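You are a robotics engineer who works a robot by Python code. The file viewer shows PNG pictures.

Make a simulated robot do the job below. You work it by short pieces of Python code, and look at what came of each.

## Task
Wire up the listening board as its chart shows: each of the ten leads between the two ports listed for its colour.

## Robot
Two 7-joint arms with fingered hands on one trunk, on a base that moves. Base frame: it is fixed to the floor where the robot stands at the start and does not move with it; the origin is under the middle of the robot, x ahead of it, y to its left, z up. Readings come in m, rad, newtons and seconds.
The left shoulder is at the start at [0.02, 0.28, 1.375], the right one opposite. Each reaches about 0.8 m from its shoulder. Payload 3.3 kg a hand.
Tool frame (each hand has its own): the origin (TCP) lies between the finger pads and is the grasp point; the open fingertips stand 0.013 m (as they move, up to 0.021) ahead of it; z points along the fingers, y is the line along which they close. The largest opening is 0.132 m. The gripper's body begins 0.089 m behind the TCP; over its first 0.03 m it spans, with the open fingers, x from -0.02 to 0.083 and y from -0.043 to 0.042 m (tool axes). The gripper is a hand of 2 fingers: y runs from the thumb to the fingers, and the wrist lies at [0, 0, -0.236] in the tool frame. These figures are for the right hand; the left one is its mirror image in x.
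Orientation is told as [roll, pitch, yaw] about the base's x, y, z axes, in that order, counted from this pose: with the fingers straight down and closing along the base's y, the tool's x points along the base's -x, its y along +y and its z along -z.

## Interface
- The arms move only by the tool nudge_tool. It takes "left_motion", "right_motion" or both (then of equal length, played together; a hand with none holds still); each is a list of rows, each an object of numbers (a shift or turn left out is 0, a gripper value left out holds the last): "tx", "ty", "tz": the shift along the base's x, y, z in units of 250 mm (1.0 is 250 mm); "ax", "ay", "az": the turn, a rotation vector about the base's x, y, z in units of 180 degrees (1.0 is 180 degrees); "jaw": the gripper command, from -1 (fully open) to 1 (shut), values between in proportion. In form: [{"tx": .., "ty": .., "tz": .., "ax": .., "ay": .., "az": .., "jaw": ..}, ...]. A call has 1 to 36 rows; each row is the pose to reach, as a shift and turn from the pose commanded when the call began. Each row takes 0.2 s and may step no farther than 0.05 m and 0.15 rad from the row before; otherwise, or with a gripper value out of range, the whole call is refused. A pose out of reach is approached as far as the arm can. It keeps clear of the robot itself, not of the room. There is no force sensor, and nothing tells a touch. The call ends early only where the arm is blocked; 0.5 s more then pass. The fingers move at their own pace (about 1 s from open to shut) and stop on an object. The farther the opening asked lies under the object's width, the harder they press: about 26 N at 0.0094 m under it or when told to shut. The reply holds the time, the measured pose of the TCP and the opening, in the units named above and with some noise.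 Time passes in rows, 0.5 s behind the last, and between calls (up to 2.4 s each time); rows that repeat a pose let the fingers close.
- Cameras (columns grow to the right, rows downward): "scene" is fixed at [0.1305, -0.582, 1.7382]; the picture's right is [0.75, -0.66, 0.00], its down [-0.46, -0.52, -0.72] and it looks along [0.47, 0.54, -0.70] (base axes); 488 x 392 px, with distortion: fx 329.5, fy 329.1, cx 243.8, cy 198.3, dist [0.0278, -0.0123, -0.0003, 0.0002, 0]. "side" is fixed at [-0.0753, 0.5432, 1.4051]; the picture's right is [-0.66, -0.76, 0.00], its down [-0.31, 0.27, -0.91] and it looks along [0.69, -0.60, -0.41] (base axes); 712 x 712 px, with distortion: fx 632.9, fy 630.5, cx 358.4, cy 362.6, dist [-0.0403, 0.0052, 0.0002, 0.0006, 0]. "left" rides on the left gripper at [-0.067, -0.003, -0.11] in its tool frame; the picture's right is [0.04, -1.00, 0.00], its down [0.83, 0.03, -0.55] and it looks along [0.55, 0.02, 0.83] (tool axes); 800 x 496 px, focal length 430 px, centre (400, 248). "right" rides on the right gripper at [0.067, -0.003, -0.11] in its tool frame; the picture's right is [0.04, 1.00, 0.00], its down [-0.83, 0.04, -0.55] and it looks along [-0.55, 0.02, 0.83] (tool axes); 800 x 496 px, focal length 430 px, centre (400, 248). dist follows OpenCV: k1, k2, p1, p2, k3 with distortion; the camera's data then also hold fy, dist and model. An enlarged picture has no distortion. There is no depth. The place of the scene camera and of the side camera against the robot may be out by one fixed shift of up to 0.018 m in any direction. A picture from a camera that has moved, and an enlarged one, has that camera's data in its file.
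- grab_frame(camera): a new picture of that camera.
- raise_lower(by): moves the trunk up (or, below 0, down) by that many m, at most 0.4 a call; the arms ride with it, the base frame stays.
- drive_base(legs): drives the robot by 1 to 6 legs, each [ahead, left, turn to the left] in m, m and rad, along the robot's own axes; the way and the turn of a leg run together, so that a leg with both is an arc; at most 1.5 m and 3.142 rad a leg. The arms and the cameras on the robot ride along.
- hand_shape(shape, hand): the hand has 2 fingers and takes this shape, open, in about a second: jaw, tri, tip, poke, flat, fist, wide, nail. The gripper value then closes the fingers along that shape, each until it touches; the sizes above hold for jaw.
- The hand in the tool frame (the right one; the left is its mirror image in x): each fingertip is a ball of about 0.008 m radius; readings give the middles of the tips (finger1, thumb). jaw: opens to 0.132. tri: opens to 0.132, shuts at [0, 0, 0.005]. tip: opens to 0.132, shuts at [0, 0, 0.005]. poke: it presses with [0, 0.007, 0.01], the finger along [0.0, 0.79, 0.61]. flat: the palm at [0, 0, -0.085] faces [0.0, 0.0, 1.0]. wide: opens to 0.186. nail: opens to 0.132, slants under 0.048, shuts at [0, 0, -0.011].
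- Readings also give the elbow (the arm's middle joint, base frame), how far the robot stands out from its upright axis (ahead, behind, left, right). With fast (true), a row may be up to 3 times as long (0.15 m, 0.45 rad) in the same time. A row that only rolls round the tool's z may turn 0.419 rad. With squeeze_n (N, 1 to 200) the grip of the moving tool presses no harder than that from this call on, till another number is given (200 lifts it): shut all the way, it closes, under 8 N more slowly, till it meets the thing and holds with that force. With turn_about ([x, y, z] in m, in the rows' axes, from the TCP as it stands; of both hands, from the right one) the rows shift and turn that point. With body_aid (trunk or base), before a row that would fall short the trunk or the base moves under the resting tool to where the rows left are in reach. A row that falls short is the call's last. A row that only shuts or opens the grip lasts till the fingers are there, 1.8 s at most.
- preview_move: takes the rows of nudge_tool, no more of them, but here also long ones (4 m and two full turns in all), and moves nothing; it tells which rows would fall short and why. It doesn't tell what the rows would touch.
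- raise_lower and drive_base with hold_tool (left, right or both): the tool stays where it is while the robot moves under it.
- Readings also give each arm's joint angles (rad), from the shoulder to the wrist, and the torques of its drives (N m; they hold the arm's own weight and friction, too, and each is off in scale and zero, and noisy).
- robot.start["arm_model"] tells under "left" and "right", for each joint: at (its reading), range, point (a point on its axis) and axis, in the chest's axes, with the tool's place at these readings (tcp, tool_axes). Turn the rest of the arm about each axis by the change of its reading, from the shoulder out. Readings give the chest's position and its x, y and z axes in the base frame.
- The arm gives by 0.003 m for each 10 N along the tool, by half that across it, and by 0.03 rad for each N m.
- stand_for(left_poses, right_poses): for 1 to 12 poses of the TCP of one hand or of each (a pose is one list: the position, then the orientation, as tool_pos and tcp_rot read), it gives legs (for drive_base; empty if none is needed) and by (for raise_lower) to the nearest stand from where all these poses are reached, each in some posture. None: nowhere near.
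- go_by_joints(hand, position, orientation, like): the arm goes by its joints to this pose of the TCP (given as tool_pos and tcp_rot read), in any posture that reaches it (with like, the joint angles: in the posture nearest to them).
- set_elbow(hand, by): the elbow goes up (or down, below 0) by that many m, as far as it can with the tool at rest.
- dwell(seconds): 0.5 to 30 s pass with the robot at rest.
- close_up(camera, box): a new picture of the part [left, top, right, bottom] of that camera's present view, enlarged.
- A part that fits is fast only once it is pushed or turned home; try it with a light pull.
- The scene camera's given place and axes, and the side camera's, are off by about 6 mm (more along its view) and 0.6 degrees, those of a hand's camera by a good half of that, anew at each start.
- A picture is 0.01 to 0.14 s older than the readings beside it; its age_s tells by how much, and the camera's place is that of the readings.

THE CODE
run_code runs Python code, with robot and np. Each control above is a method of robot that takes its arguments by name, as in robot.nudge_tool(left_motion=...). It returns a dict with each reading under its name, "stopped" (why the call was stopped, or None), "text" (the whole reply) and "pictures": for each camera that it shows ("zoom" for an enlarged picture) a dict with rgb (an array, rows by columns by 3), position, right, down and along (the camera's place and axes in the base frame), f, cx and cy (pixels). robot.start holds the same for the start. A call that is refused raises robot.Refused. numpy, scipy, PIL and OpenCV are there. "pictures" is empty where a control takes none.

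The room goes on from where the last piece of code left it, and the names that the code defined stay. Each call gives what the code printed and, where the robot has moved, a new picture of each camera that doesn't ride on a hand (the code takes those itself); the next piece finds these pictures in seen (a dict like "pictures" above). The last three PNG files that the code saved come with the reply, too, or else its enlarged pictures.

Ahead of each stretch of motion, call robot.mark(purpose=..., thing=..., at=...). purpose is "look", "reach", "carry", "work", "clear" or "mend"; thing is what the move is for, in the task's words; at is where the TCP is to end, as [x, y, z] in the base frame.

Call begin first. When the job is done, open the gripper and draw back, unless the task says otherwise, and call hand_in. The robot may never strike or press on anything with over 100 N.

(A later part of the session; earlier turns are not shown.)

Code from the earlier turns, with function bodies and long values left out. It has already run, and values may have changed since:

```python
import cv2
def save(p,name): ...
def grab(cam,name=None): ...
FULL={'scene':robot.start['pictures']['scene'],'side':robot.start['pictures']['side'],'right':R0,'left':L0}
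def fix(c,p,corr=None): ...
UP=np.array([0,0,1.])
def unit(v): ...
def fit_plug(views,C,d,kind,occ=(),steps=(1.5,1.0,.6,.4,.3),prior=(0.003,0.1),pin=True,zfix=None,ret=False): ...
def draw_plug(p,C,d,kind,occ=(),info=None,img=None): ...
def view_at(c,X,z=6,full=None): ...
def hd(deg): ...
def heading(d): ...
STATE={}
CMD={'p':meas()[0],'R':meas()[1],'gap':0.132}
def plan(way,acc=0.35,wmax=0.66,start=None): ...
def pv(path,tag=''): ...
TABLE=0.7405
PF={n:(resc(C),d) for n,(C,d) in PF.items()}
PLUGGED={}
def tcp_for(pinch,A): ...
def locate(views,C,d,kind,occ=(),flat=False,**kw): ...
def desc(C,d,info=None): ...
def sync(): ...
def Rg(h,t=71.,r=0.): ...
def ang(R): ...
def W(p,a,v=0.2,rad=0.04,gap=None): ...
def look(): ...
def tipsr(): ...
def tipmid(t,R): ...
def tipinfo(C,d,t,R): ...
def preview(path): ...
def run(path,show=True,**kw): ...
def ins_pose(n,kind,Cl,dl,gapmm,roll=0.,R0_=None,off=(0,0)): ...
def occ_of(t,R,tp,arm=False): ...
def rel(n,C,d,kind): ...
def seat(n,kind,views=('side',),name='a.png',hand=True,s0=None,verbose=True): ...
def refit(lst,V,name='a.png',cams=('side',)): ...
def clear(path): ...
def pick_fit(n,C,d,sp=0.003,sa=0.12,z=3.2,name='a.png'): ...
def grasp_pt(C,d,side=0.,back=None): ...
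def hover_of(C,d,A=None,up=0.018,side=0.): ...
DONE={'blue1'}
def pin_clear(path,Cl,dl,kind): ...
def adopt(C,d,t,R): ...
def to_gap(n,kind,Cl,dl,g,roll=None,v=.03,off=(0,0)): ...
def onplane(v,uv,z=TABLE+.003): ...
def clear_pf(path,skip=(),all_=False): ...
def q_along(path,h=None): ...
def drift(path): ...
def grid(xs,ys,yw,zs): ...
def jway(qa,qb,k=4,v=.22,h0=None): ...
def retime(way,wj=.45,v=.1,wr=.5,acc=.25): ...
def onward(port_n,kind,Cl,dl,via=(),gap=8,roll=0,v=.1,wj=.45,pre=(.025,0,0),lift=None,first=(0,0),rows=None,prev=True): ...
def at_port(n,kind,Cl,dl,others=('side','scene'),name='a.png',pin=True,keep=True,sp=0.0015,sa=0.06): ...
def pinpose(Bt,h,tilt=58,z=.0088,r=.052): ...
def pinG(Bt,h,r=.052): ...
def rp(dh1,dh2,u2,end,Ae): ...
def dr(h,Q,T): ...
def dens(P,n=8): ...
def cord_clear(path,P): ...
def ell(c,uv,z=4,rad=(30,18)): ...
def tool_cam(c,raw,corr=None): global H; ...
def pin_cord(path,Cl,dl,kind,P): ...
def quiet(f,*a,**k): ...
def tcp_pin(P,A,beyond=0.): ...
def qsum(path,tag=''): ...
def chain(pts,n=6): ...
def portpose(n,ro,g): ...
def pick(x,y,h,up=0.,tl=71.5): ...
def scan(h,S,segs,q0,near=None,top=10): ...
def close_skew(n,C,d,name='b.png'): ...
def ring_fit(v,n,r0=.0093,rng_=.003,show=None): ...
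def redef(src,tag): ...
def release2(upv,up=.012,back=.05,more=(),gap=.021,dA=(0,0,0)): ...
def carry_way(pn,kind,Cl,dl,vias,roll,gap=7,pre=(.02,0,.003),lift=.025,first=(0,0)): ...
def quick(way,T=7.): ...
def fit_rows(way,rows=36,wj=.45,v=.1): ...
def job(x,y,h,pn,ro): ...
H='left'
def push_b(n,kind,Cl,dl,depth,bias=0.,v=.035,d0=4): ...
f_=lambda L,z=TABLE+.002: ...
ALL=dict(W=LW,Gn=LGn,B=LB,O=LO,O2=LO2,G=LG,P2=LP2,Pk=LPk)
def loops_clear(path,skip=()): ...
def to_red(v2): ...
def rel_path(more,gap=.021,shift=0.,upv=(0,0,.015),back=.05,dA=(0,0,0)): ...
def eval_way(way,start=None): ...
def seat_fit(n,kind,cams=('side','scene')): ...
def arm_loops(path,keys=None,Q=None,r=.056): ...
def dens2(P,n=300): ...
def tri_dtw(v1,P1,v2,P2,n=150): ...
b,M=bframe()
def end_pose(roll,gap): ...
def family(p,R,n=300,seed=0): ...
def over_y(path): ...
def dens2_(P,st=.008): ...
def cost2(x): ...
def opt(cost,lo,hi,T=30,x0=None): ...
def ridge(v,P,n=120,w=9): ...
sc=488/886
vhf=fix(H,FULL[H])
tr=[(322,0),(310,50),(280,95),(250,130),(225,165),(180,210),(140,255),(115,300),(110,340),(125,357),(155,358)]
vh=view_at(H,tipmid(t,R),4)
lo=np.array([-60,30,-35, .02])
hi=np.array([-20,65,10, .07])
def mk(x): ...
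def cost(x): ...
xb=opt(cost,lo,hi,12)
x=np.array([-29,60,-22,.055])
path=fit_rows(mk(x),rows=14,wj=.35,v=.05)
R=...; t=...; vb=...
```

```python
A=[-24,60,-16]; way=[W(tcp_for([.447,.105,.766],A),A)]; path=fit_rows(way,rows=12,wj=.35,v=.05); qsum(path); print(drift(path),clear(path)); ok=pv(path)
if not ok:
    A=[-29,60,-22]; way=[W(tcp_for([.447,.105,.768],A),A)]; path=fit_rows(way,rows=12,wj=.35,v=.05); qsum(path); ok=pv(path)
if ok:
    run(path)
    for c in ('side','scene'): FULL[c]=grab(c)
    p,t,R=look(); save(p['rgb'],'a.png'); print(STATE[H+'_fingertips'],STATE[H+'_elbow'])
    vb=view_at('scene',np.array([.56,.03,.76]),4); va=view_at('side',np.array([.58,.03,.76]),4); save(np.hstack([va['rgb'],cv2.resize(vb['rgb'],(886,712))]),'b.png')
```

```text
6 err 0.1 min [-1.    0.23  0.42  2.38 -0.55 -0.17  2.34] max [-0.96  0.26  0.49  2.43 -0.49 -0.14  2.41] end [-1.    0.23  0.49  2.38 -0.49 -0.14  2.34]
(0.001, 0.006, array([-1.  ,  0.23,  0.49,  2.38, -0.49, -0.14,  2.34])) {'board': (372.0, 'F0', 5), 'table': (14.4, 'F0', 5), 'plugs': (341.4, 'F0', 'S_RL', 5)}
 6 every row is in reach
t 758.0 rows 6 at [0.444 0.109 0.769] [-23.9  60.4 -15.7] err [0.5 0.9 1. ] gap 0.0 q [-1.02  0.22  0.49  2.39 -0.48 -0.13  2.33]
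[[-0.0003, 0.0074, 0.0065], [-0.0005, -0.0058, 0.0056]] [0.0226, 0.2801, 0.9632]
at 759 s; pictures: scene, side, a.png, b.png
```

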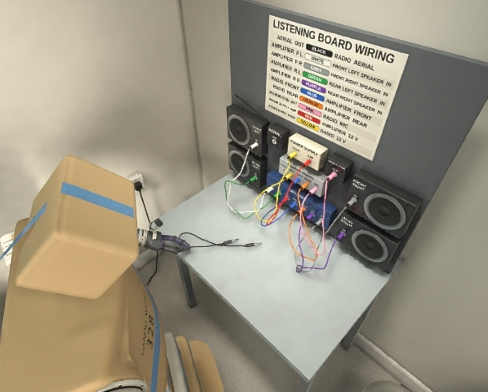

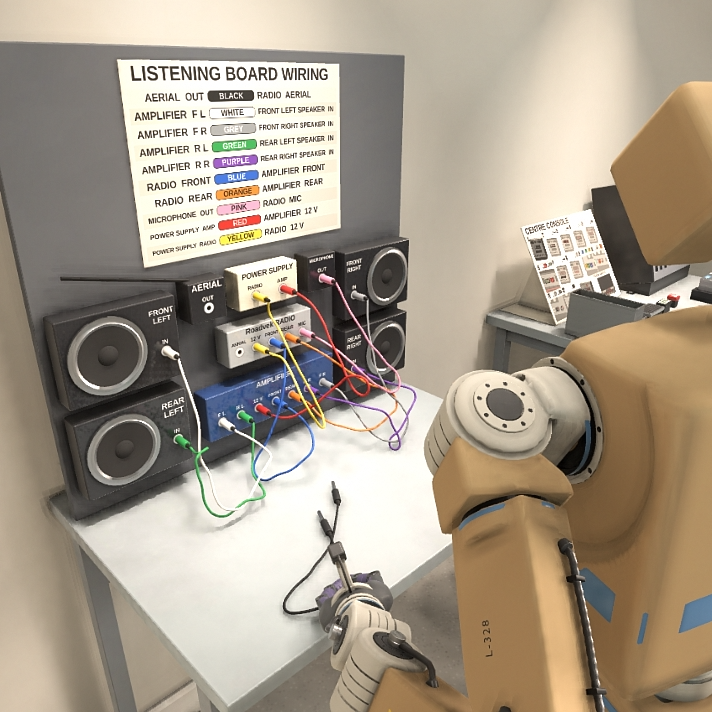

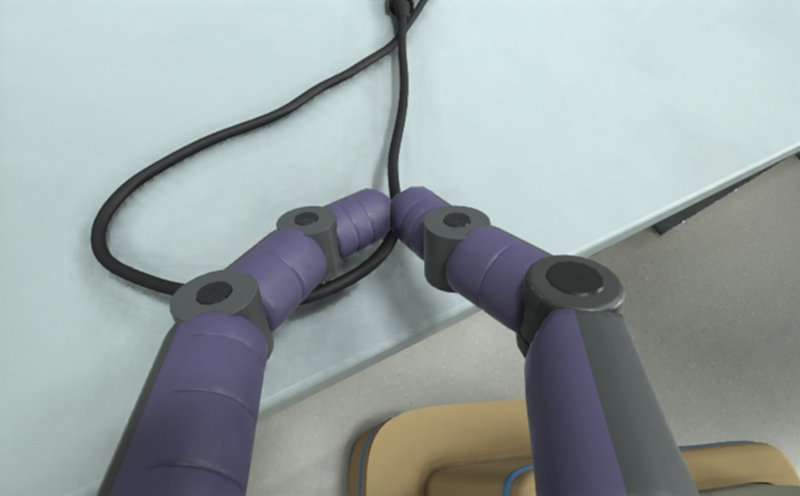

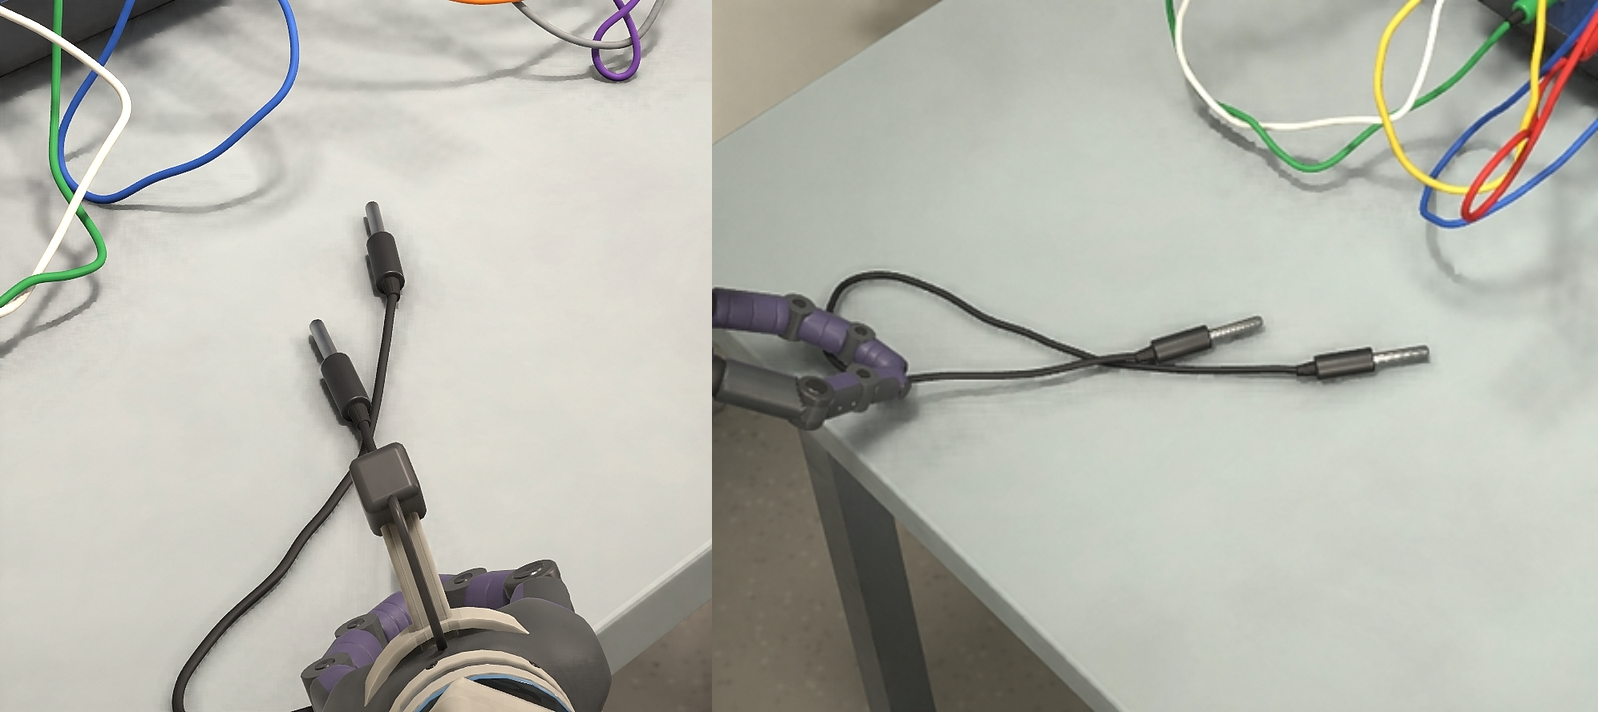

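```python
sc=488/886
refit([('black1',((1182-712)*sc,343*sc),((1262-712)*sc,323*sc)),('black2',((1345-712)*sc,364*sc),((1428-712)*sc,353*sc))],vb,cams=('scene','side'),name='a.png')
C,d=PF['black1']; A0=ang(CMD['R']); p0=CMD['p'].copy(); A=[heading(d)-2,72,0]; ph,_=hover_of(C,d,A,up=.02)
path=[(p0+[0,0,-.004],CMD['R'],0.0),(p0+[0,0,-.005],CMD['R'],.012),(p0+[0,0,-.003],CMD['R'],.021)]
way=[W(p0+[.012,-.003,.025],A0+[0,3,4],v=.06,rad=.015,gap=.021),W(ph+[-.03,.012,.012],A,v=.09,rad=.03),W(ph,A,v=.06)]
path+=plan(way,start=dict(p=path[-1][0],R=CMD['R'],gap=.021)); qsum(path); print(clear(path),loops_clear(path),clear_pf(path)); 
if pv(path):
    robot.mark(purpose='reach',thing='black lead, plug',at=[float(v) for v in tcp_for(grasp_pt(C,d,0),A)]); run(path,squeeze_n=26)
    for c in ('side','scene'): FULL[c]=grab(c)
    C,d,info=pick_fit('black1',C,d,sp=.008,sa=.15,z=2.2); save(FULL[H]['rgb'],'b.png')
```

```text
black1 C [0.58  0.037 0.746] head -20.8 pitch 0.3 inl [65, 91]/[112, 136] med [0.1, 0.042] off face 0.26
black2 C [ 0.635 -0.029  0.746] head -30.5 pitch 0.2 inl [70, 101]/[128, 139] med [0.107, 0.042] off face 0.209
 15 err 0.3 min [-1.02  0.01  0.26  2.17 -0.49 -0.33  1.73] max [-0.51  0.23  0.49  2.45 -0.32 -0.13  2.33] end [-0.51  0.01  0.26  2.17 -0.32 -0.33  1.73]
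{'board': (257.7, 'F0', 14), 'table': (9.4, 'F0', 1), 'plugs': (223.3, 'F0', 'A_FL', 14)} {} [(14.0, 'T0', 'black1', 14), (59.1, 'T0', 'black2', 14)]
 15 every row is in reach
t 762.2 rows 15 at [0.565 0.043 0.771] [-22.9  72.    0.1] err [-0.7 -0.5  1.4] gap 0.0207 q [-0.52  0.01  0.26  2.19 -0.32 -0.33  1.74]
black1 C [0.579 0.038 0.746] head -21.4 pitch 0.5 inl [109]/[115] med [0.046]
at 762 s; pictures: scene, side, a.png, b.png
```

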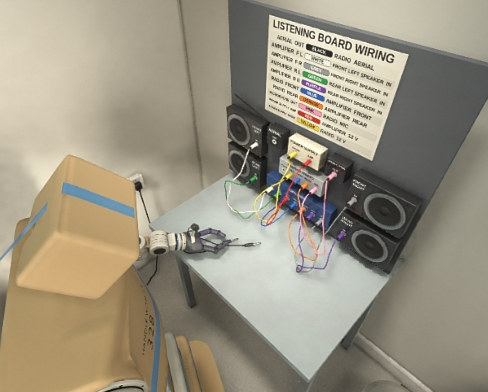

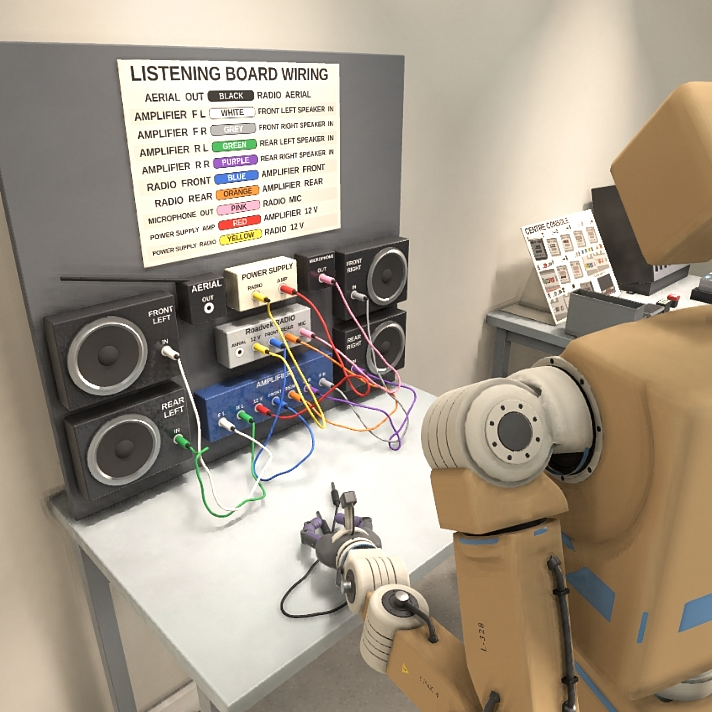

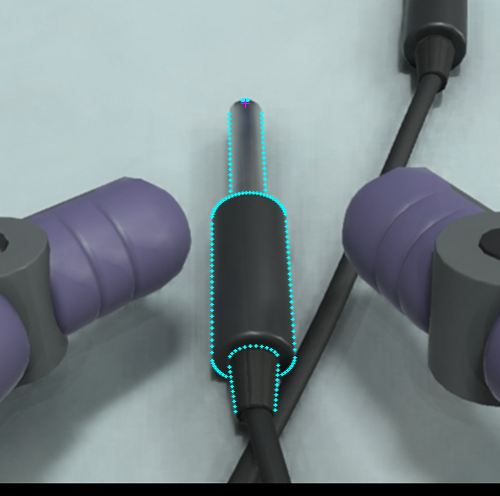

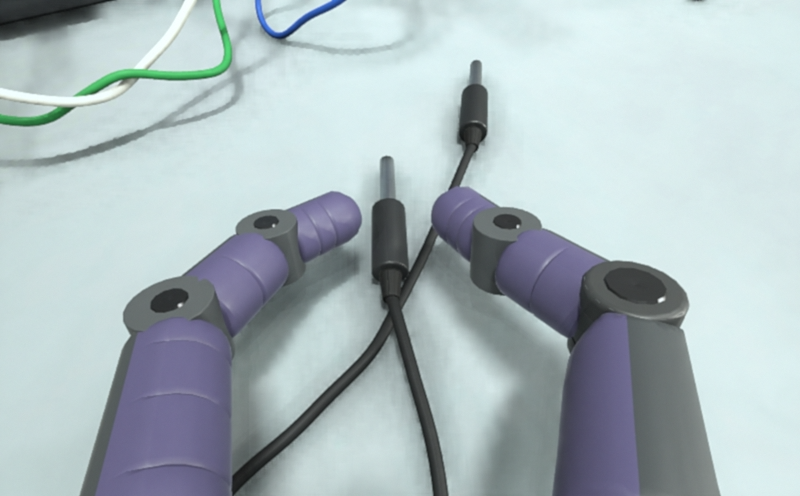

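```python
t,R=sync(); A=[heading(d)-1,72,0]; L_=np.cross(UP,d); G0=C-.008*d+.001*L_; G0[2]=TABLE+.0122
way=[W(tcp_for(G0,A),A,v=.04,rad=.003),W(tcp_for(G0+.025*L_,A),A,v=.022,rad=.001),W(tcp_for(G0+.0235*L_+.002*d,A),A,v=.02)]
path=plan(way); print(len(path),clear(path)); 
if pv(path):
    run(path); C,d,info=pick_fit('black1',C+.02*L_,d,sp=.005,sa=.15,z=2.2); save(FULL[H]['rgb'],'b.png'); p,t,R=look(); tipinfo(C,d,t,R)
```

```text
9 {'board': (242.7, 'F0', 8), 'table': (4.1, 'T0', 2), 'plugs': (217.6, 'F0', 'A_FL', 8)}
 9 every row is in reach
t 764.2 rows 9 at [0.578 0.068 0.755] [-21.9  72.3   0.1] err [0.2 2.  1.9] gap 0.0208 q [-0.5   0.06  0.31  2.09 -0.33 -0.25  1.78]
black1 C [0.587 0.06  0.746] head -6.1 pitch 0.0 inl [94]/[111] med [0.023]
tip along 0.8 radial 22.1 up 5.5; tip along -9.9 radial 14.7 up 4.8;
at 764 s; pictures: scene, side, a.png, b.png
```

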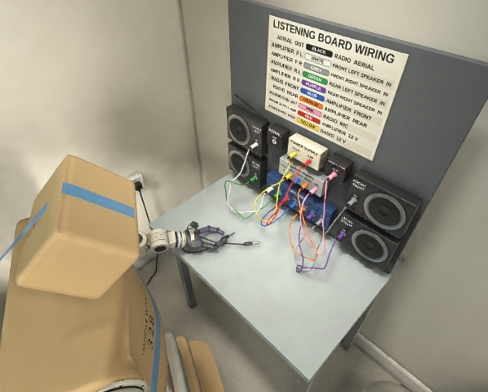

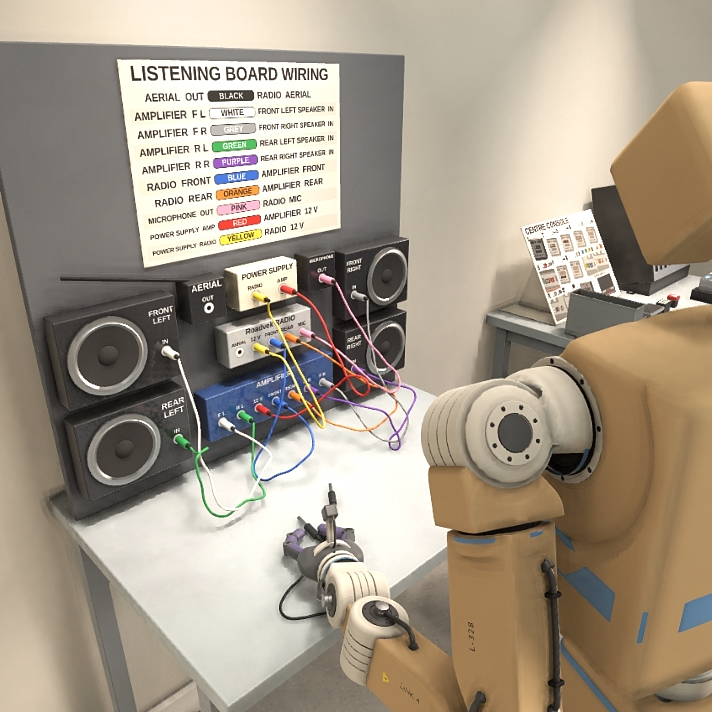

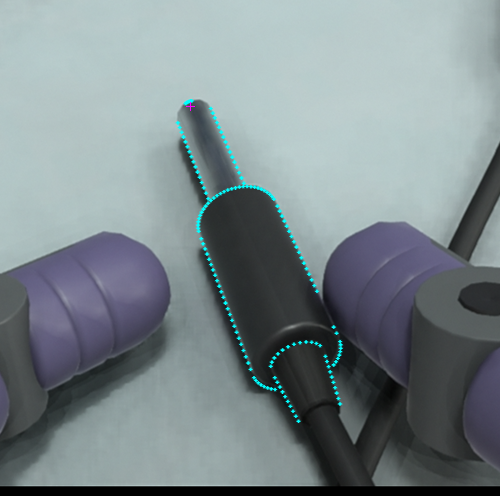

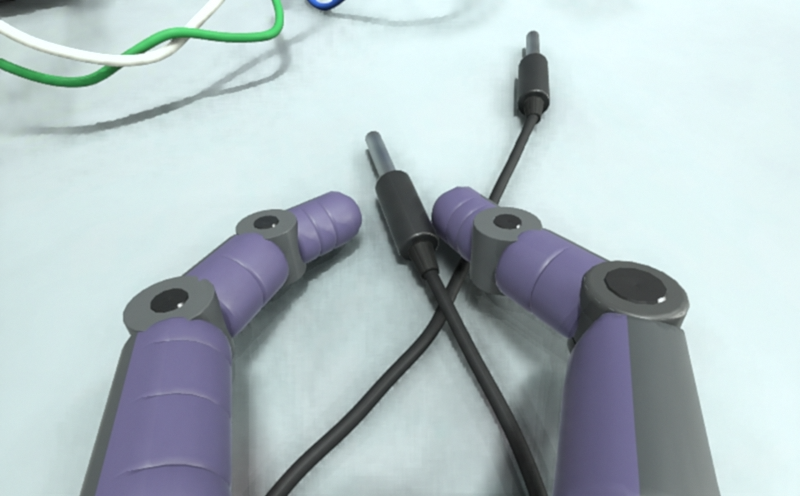

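```python
vhf=fix(H,FULL[H]); tr=[(528,125),(512,160),(494,200),(460,272),(445,308),(425,340),(390,375),(350,425),(310,460),(272,494)]
ST=np.array([onplane(vhf,q,TABLE+.0017) for q in tr]); L_=np.cross(UP,d); print((np.c_[(ST-C)@d,(ST-C)@L_]*1000).round(1))
for hh in (-18,-12,-6):
    for bk in (.0045,.002,0):
        A=[hh,72,0]; print(hh,bk,[(sd,cord_clear([(tcp_for(grasp_pt(C,d,sd,bk)-[0,0,.0004],A),Rg(*A),.021)],ST)[:2]) for sd in (0,.002)])
```

```text
[[ 35.7 -62.5]
 [ 18.3 -47.1]
 [  1.3 -32.1]
 [-23.2 -10. ]
 [-33.6  -1.3]
 [-41.2   7.2]
 [-47.8  18.9]
 [-56.8  31.4]
 [-61.7  41.9]
 [-66.   51. ]]
-18 0.0045 [(0, (-2.5, 'T0')), (0.002, (-2.4, 'T0'))]
-18 0.002 [(0, (-2.4, 'T0')), (0.002, (-1.8, 'T0'))]
-18 0 [(0, (-2.1, 'T0')), (0.002, (-1.5, 'T0'))]
-12 0.0045 [(0, (-2.5, 'T0')), (0.002, (-2.0, 'T0'))]
-12 0.002 [(0, (-2.2, 'T0')), (0.002, (-1.8, 'T0'))]
-12 0 [(0, (-1.7, 'T0')), (0.002, (-1.2, 'T0'))]
-6 0.0045 [(0, (-2.3, 'T0')), (0.002, (-2.0, 'T0'))]
-6 0.002 [(0, (-1.9, 'T0')), (0.002, (-1.2, 'T0'))]
-6 0 [(0, (-1.4, 'T0')), (0.002, (-1.1, 'T0'))]
at 764 s; pictures: none, as the robot has not moved
```

```python
t,R=sync(); A=[-11,72,0]; G=grasp_pt(C,d,.009,.002); print(cord_clear([(tcp_for(G-[0,0,.0004],A),Rg(*A),.021)],ST))
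Gm=G.copy(); Gm[2]=TABLE+.0112
path=plan([W(tcp_for(Gm,A),A,v=.025,rad=.002),W(tcp_for(G-[0,0,.003],A),A,v=.02)]); print(clear(path))
if pv(path):
    run(path); C,d,info=pick_fit('black1',C+.004*L_,d,sp=.003,sa=.1,z=2.4); p,t,R=look(); tipinfo(C,d,t,R); save(p['rgb'],'b.png'); print([((t+R@np.array(x)-[0,0,TABLE])*1000).round(1) for x in tipsr()])
```

```text
(-0.3, 'T0', 0, [0.568, 0.046, 0.741])
{'board': (241.5, 'F0', 9), 'table': (-2.7, 'T0', 13), 'plugs': (217.2, 'F0', 'A_FL', 0)}
 14 every row is in reach
t 767.4 rows 14 at [0.582 0.07  0.75 ] [-11.   72.5  -0.2] err [ 0.5 -0.1  3.2] gap 0.0208 q [-0.48 -0.15  0.26  2.09 -0.14 -0.28  1.58]
black1 C [0.587 0.065 0.746] head -1.0 pitch 0.2 inl [91]/[98] med [0.022]
tip along 1.6 radial 21.1 up 0.9; tip along -6.2 radial 14.3 up 0.7; 
[array([589.1,  86.2,   7.5]), array([580.7,  51. ,   7.2])]
at 767 s; pictures: scene, side, a.png, b.png
```

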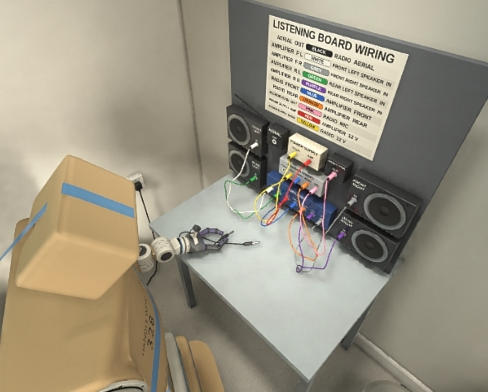

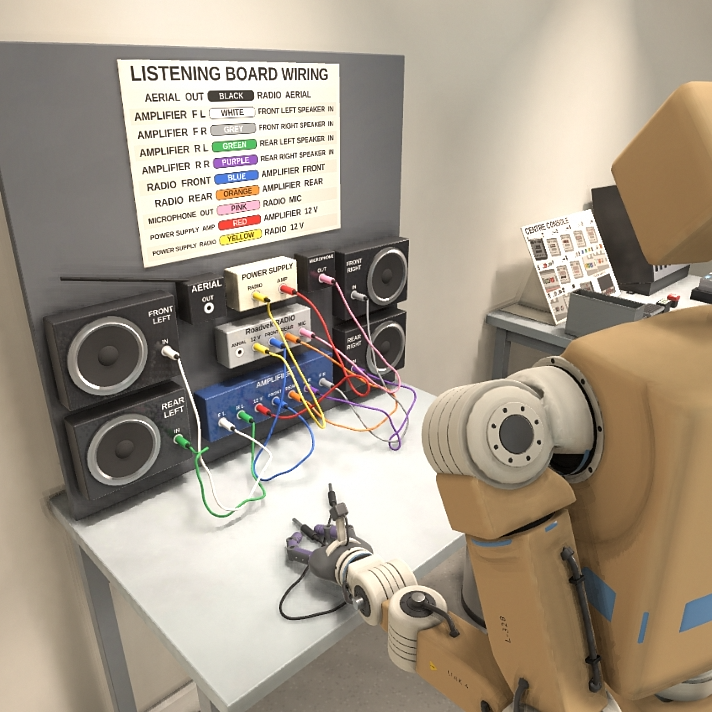

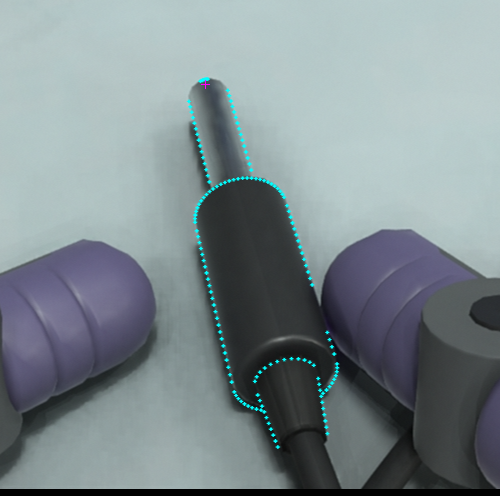

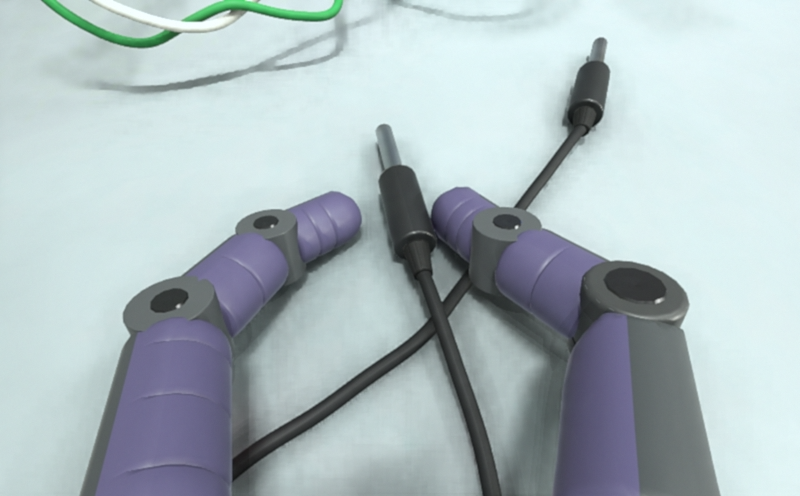

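```python
run([(CMD['p']+[0,0,.0005],CMD['R'],0.0),(CMD['p']+[0,0,.001],CMD['R'],0.0),(CMD['p']+[0,0,.0012],CMD['R'],0.0)],squeeze_n=26)
p,t,R=look(); occ=occ_of(t,R,tipsr()); v=view_at(H,C+.01*d,2.3)
C2,d2,info=locate([v],C+.002*L_,hd(-8),'big',occ,sp=.003,sa=.1,flat=True); C2,d2,info=fit_plug([v],C2,d2,'big',occ,steps=(.5,.4,.3,.3),prior=(0.002,0.015)); print('held',desc(C2,d2,info)); tipinfo(C2,d2,t,R)
save(draw_plug(v,C2,d2,'big',occ),'b.png'); Cl,dl=(C2-t)@R,d2@R; print(Cl,dl,STATE[H+'_fingertips']); save(p['rgb'],'a.png')
```

```text
t 768.5 rows 3 at [0.581 0.07  0.75 ] [-11.3  72.1  -0.3] err [ 0.3 -0.8  2.2] gap 0.0073 q [-0.47 -0.14  0.26  2.09 -0.15 -0.29  1.58]
held C [0.59  0.067 0.746] head -5.6 pitch 1.1 inl [77]/[87] med [0.033]
tip along -1.2 radial 11.0 up 1.5; tip along -3.0 radial 11.6 up 0.7; 
[ 0.001 -0.001  0.007] [-0.324  0.097  0.941] [[-0.0001, 0.0096, 0.0044], [0.0007, -0.0129, 0.005]]
at 769 s; pictures: scene, side, b.png, a.png
```

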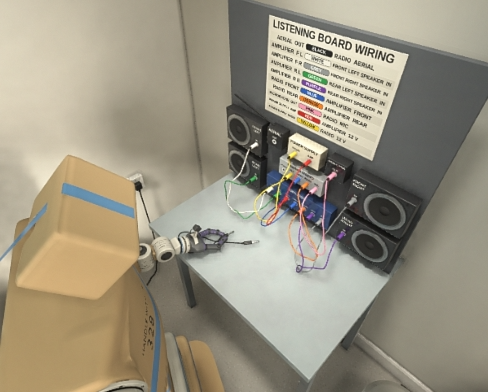

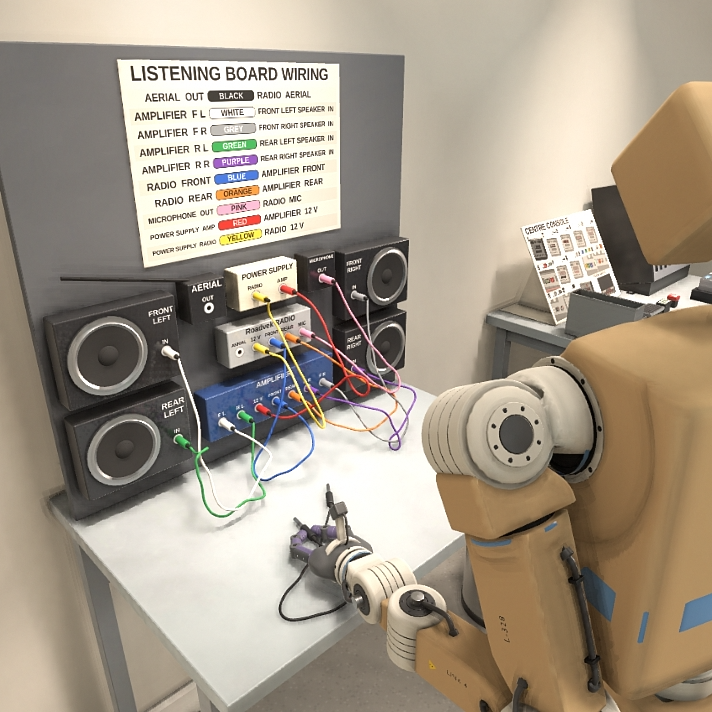

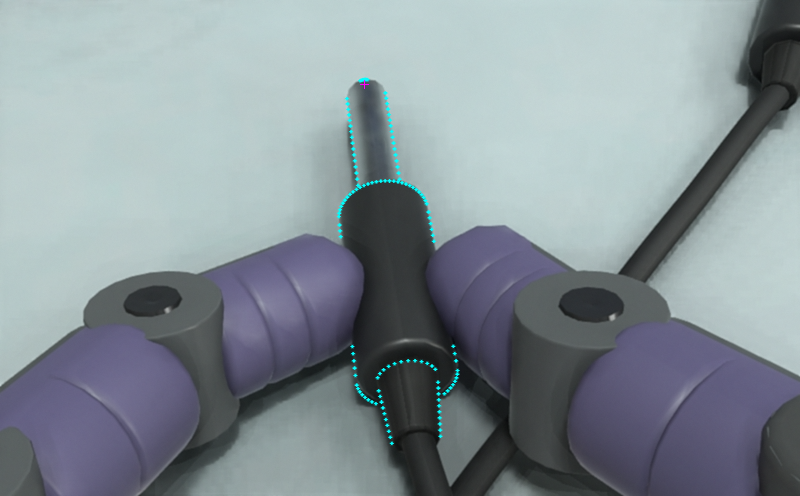

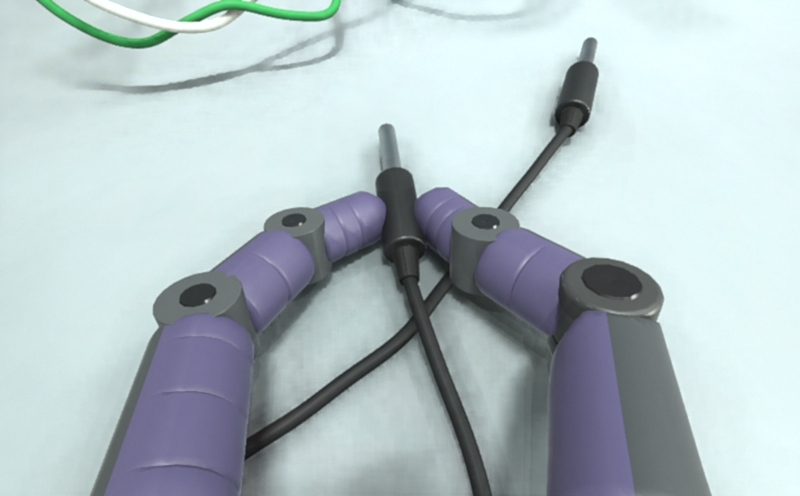

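```python
Cl=np.array([.001,-.001,.007]); dl=unit(np.array([-.33,.08,.94])); pe,Re=end_pose(-16,10); Ae=ang(Re); print(pe,Ae); t0_,A0=CMD['p'].copy(),ang(CMD['R'])
lo=np.array([.56,.03,.84,-35,65,-20, .68,.03,.96,-20,65,-20]); hi=np.array([.63,.11,.95,-5,100,10, .75,.08,1.02,3,90,0])
def mk(x): return [W(t0_+[0,0,.008],A0,rad=.003),W(t0_+[0,0,.028],A0,rad=.02),W(x[0:3],x[3:6],rad=.06),W(x[6:9],x[9:12],rad=.04),W(pe-.018*M[0]+[0,.003,.003],Ae,rad=.015),W(pe,Ae)]
def cost(x):
    dd,m,e,T,path=quick(mk(x),T=6.5); Q=q_along(path[::2]); path=[(y[0],y[1],.013) for y in path]; cy=cord_clear(path[::2],ALL['Y'])[0]; cw=cord_clear(path[::3],ALL['W'])[0]; s6=np.abs(Q[:,5]).max()
    c=T*.4+e*500+max(0,.2-m)*10+abs(dd[0]+.04)*25+max(0,dd[1]-.1)*5+max(0,5-cy)*.05+max(0,15-cw)*.1+max(0,s6-1.35)*8+max(0,Q[:,3].max()-2.38)*10
    return c,(dd,round(m,2),round(e*1000,1),round(T,1),cy,cw,round(s6,2),Q[-1].round(2))
xb=opt(cost,lo,hi,40); path=fit_rows(mk(xb),rows=36,wj=.4,v=.09); Q=qsum(path); print(drift(path),clear(path),loops_clear(path),arm_loops(path),pin_clear(path,Cl,dl,'big')); r=preview(path); print(r['text'][:600])
```

```text
[0.78  0.021 0.969] [ -1.241  71.972 -15.961]
205
2.33 ((-0.04, 0.112), np.float64(0.22), np.float64(0.4), np.float64(5.2), 10.9, 86.3, np.float64(1.09), array([ 0.47, -0.11,  0.06,  2.03,  0.55, -1.09,  1.31])) [  0.63   0.04   0.87 -27.34  77.4  -14.14   0.72   0.05   1.01 -12.19  90.    -4.13]
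2.35 ((-0.038, 0.11), np.float64(0.22), np.float64(0.4), np.float64(5.1), 10.8, 86.3, np.float64(1.09), array([ 0.47, -0.1 ,  0.05,  2.03,  0.55, -1.09,  1.33])) [  0.63   0.04   0.87 -28.03  77.4   -6.28   0.72   0.05   1.01 -12.19  90.    -5.73]
 32 err 0.4 min [-0.47 -0.15  0.05  1.95 -0.49 -1.09  1.33] max [ 0.5   0.27  0.34  2.29  0.55 -0.29  2.34] end [ 0.5  -0.1   0.08  1.95  0.49 -1.06  1.37]
(-0.04, 0.111, array([ 0.5 , -0.1 ,  0.08,  1.95,  0.49, -1.06,  1.37])) {'board': (47.4, 'F0', 31), 'table': (5.0, 'T0', 0), 'plugs': (17.4, 'T0', 'R_12', 31)} {'Y': (7.7, 'T1', 31)} {} (6.8, 31)
every row is in reach
left fingertips at the last pose, as now bent (base frame): [[0.786, 0.03, 0.964], [0.785, 0.008, 0.97]]
at 769 s; pictures: scene, side
```

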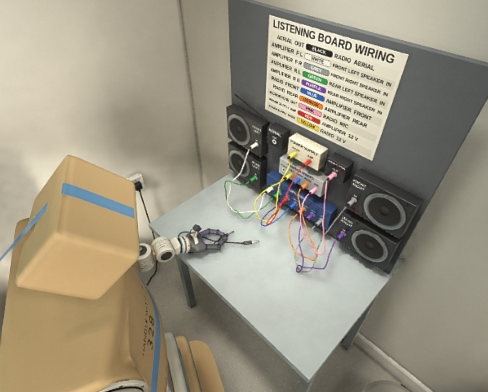

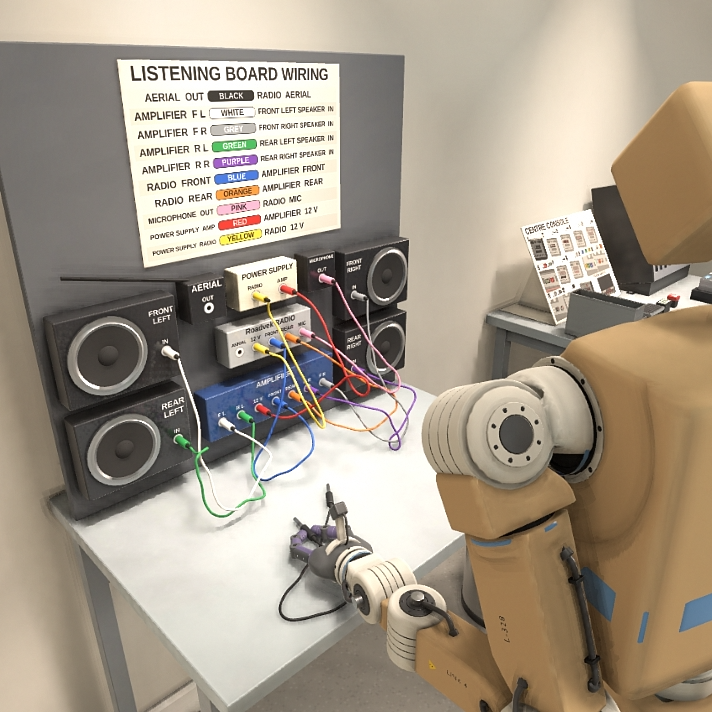

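```python
print(pin_cord(path,Cl,dl,'big',ALL['Y']))
if pin_cord(path,Cl,dl,'big',ALL['Y'])[0]<12:
    xb[1]+=.012; path=fit_rows(mk(xb),rows=36,wj=.4,v=.09); print(pin_cord(path,Cl,dl,'big',ALL['Y']),drift(path))
if pv(path):
    robot.mark(purpose='carry',thing='black plug to the radio aerial port',at=[float(v) for v in pe]); run(path)
    for c in ('side','scene'): FULL[c]=grab(c)
    C,d,t2,R2,e1=at_port('R_AER','big',Cl,dl,name='a.png',sp=.002,sa=.08); save(FULL[H]['rgb'],'b.png')
```

```text
(23.6, 29)
 32 every row is in reach
t 775.7 rows 32 at [0.781 0.021 0.968] [ -1.3  71.9 -15.8] err [ 0.7  0.6 -1. ] gap 0.0073 q [ 0.5  -0.11  0.1   1.98  0.47 -1.08  1.35]
ports ['R_AER'] cam shift [-0.2  0.1 -0.4  0.   0.1  0. ] rms 0.0
hand only: gap 6.9 left -1.78 up 1.74 yaw -2.3 pitch 6.5 [51] [67]
joint:     gap 7.6 left -1.92 up -0.05 yaw -3.1 pitch 2.7 [63, 35, 60] [76, 52, 86] [0.051, 0.067, 0.08] | others [(157, [7.6, -0.0, 2.7]), (156, [7.6, -0.0, 2.7])]
tip along -2.8 radial 11.7 up -0.6; tip along -4.1 radial 12.5 up 6.4;
at 778 s; pictures: scene, side, a.png, b.png
```

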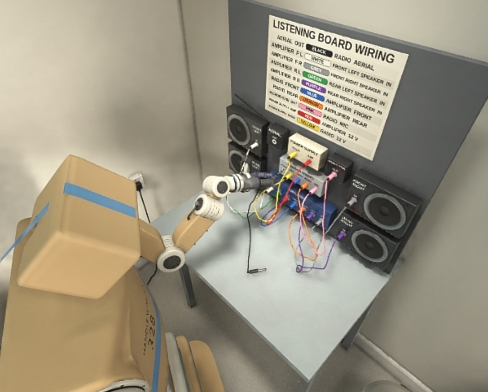

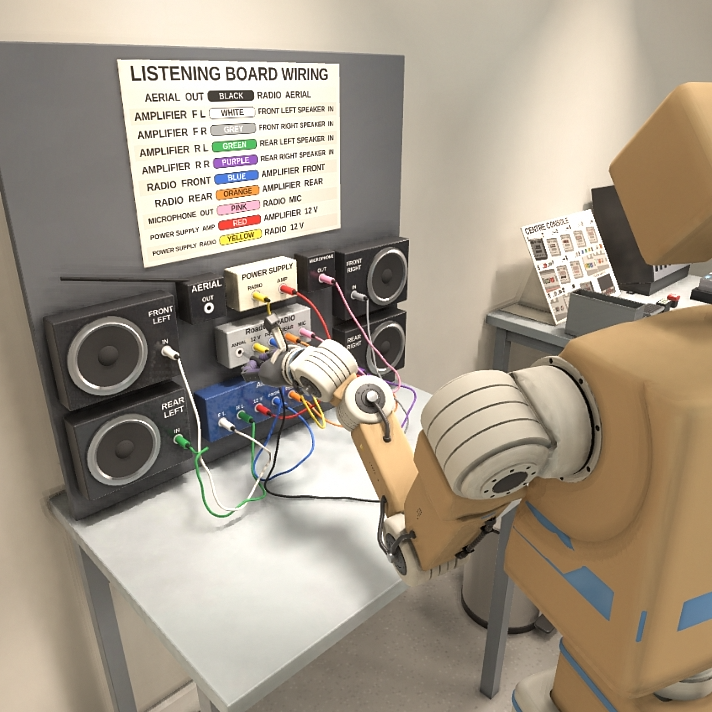

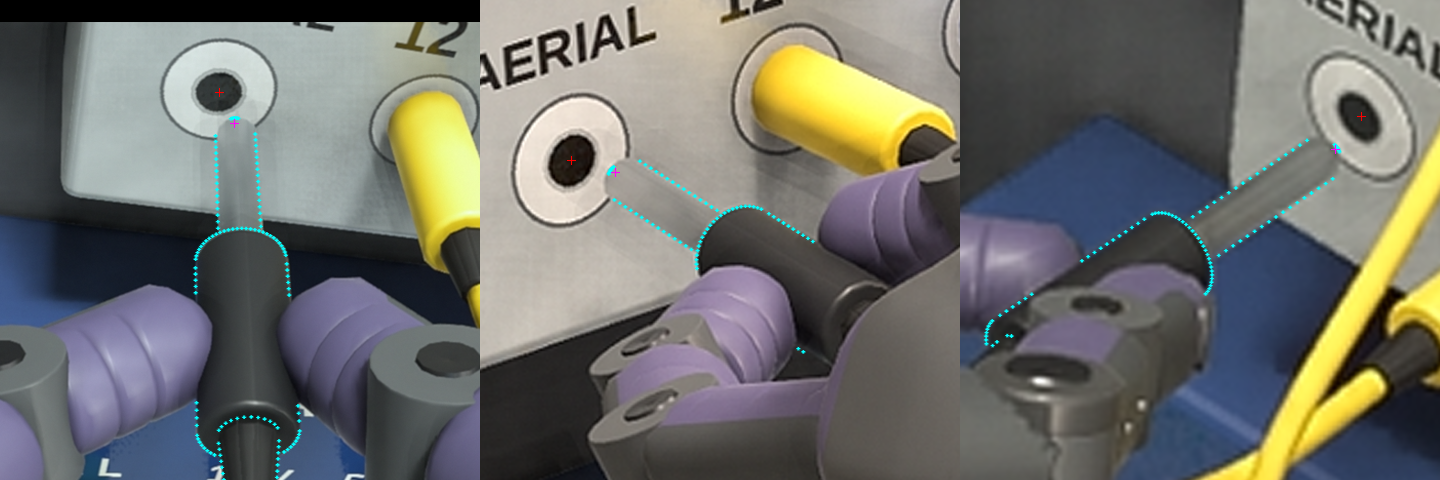

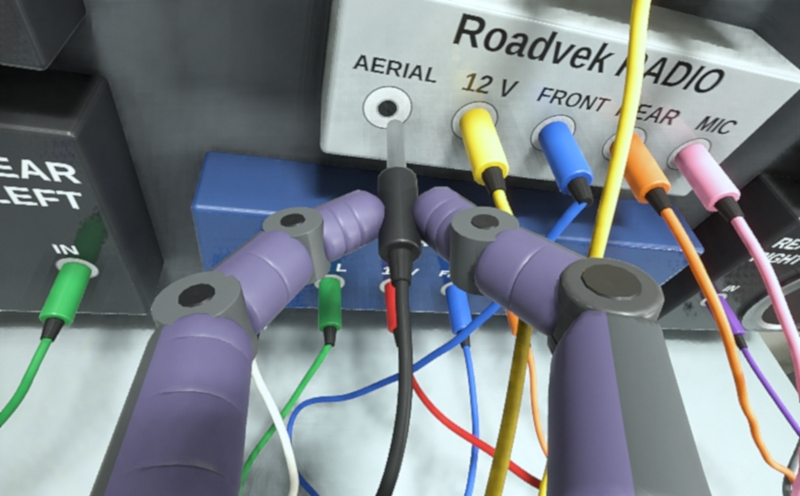

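```python
pn,kind='R_AER','big'
Cl,dl=adopt(C,d,t2,R2); to_gap(pn,kind,Cl,dl,2.5,off=(-.2,0))
C,d,t2,R2,e1=at_port(pn,kind,Cl,dl,name='b.png',sp=0.001,sa=0.04); e=rel(pn,C,d,kind)
Cl2,dl2=(C-t2)@R2,d@R2; dd=np.linalg.norm((Cl2+dl2*.045)-(Cl+dl*.045))*1000; print('tip changed in hand by',round(dd,2))
if np.hypot(e[1],e[2])>1.5 or max(abs(e[3:]))>2.5 or e[0]<0.5 or dd>1.6: print('NOT PUSHED')
else:
    Cf=C-0.3*(e[1]*M[1])/1000-0.15*(e[2]*M[2])/1000; Cl2,dl2=adopt(Cf,d,t2,R2)
    robot.mark(purpose='work',thing='push black plug into its port',at=[float(x) for x in ins_pose(pn,kind,Cl2,dl2,-30,R0_=R2)[0]])
    push_b(pn,kind,Cl2,dl2,30+6.5,bias=-.6,v=.035,d0=10); seat(pn,kind,views=('side','scene')); print(STATE[H+'_fingertips'])
```

```text
{'board': (42.2, 'F0', 3), 'table': (213.7, 'F0', 0), 'plugs': (14.1, 'T0', 'R_12', 3)}
t 780.4 rows 4 at [0.786 0.019 0.971] [  2.2  69.1 -16.3] err [-0.3 -1.3  0.2] gap 0.0065 q [ 0.58 -0.06 -0.04  1.92  0.79 -1.1   1.23]
ports ['R_AER'] cam shift [-0.4 -0.2 -0.5 -0.   0.1 -0. ] rms 0.0
hand only: gap 4.0 left -0.61 up 0.75 yaw 0.5 pitch 0.6 [64] [75]
joint:     gap 2.8 left -0.87 up -0.20 yaw 0.5 pitch 0.2 [64, 38, 67] [78, 53, 80] [0.05, 0.041, 0.042] | others [(168, [2.8, -0.2, 0.2]), (167, [2.8, -0.2, 0.2])]
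tip along -1.7 radial 11.2 up -1.1; tip along -3.7 radial 11.7 up 5.3; 
tip changed in hand by 1.31
{'board': (2.7, 'F0', 7), 'table': (214.3, 'F0', 6), 'plugs': (5.1, 'T0', 'R_12', 7)}
t 782.4 rows 8 at [0.821 0.022 0.971] [  1.8  68.9 -16.2] err [-5.  -1.2  1.6] gap 0.0082 q [ 0.66 -0.09  0.12  1.76  0.54 -1.05  1.33]
R_AER stands out by mm [-0.5, -0.5]
[[-0.0001, 0.0097, 0.0038], [-0.0006, -0.0121, 0.0034]]
at 782 s; pictures: scene, side, b.png, a.png
```

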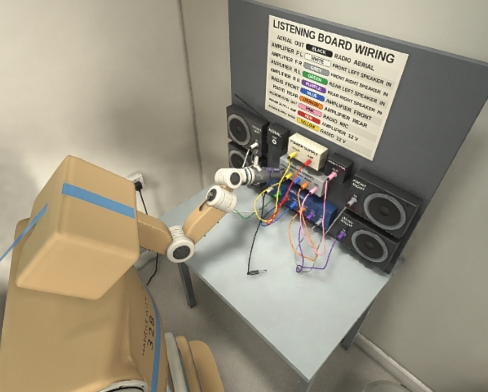

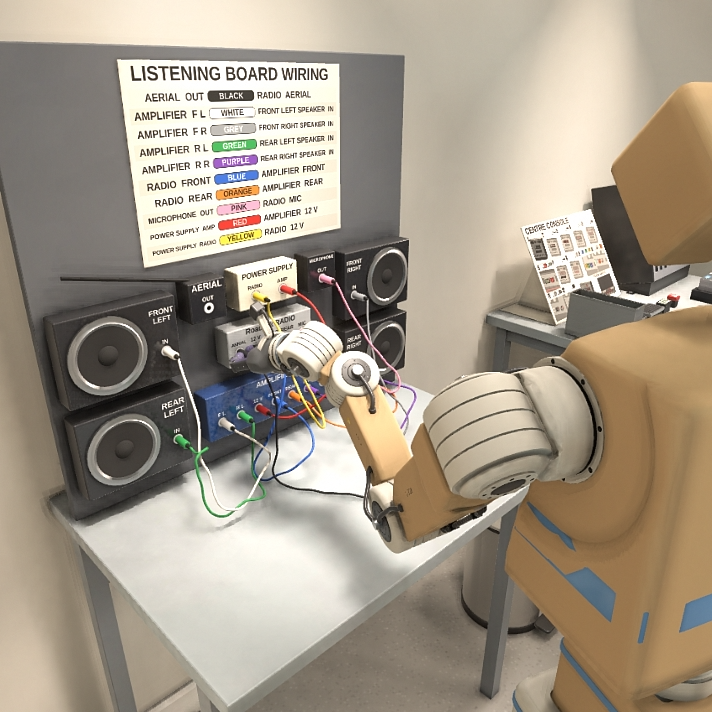

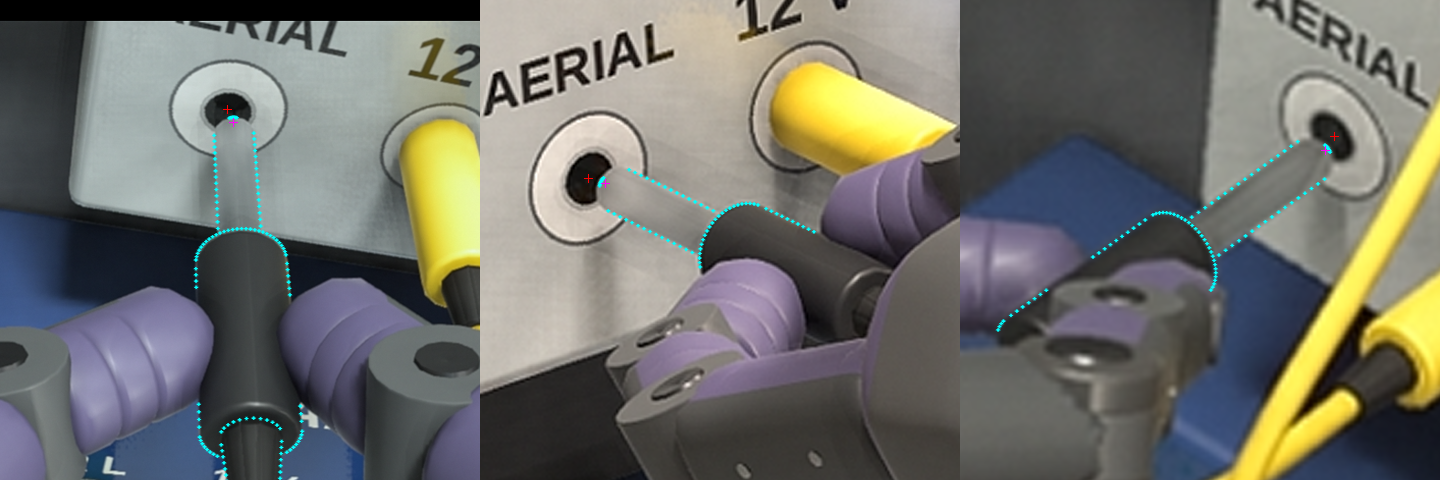

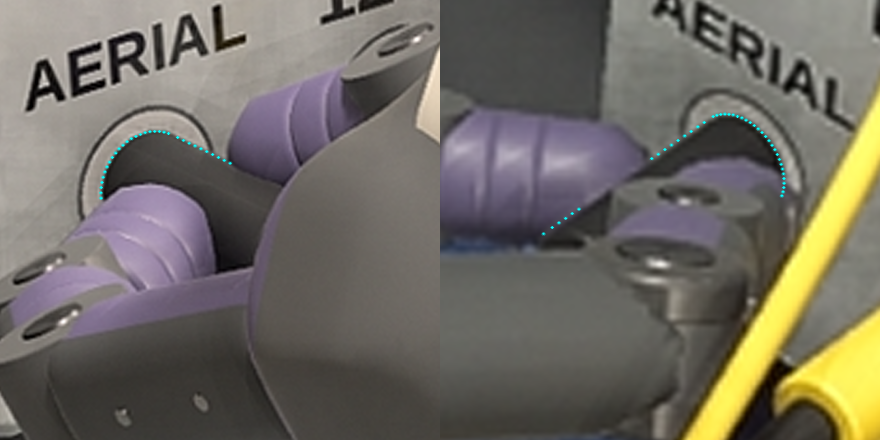

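```python
PLUGGED['R_AER']='black'; DONE.add('black1'); print(seat_fit('R_AER','big')[0])
for c in ('side','scene'): FULL[c]=grab(c)
vb=view_at('scene',np.array([.64,-.06,.80]),3); va=view_at('side',np.array([.70,-.03,.83]),3.5); save(cv2.resize(vb['rgb'],None,fx=2.5,fy=2.5,interpolation=cv2.INTER_CUBIC),'b.png'); save(va['rgb'],'a.png')
```

```text
[-0.71 -0.31 -0.13 -0.27 -0.04]
at 782 s; pictures: b.png, a.png
```

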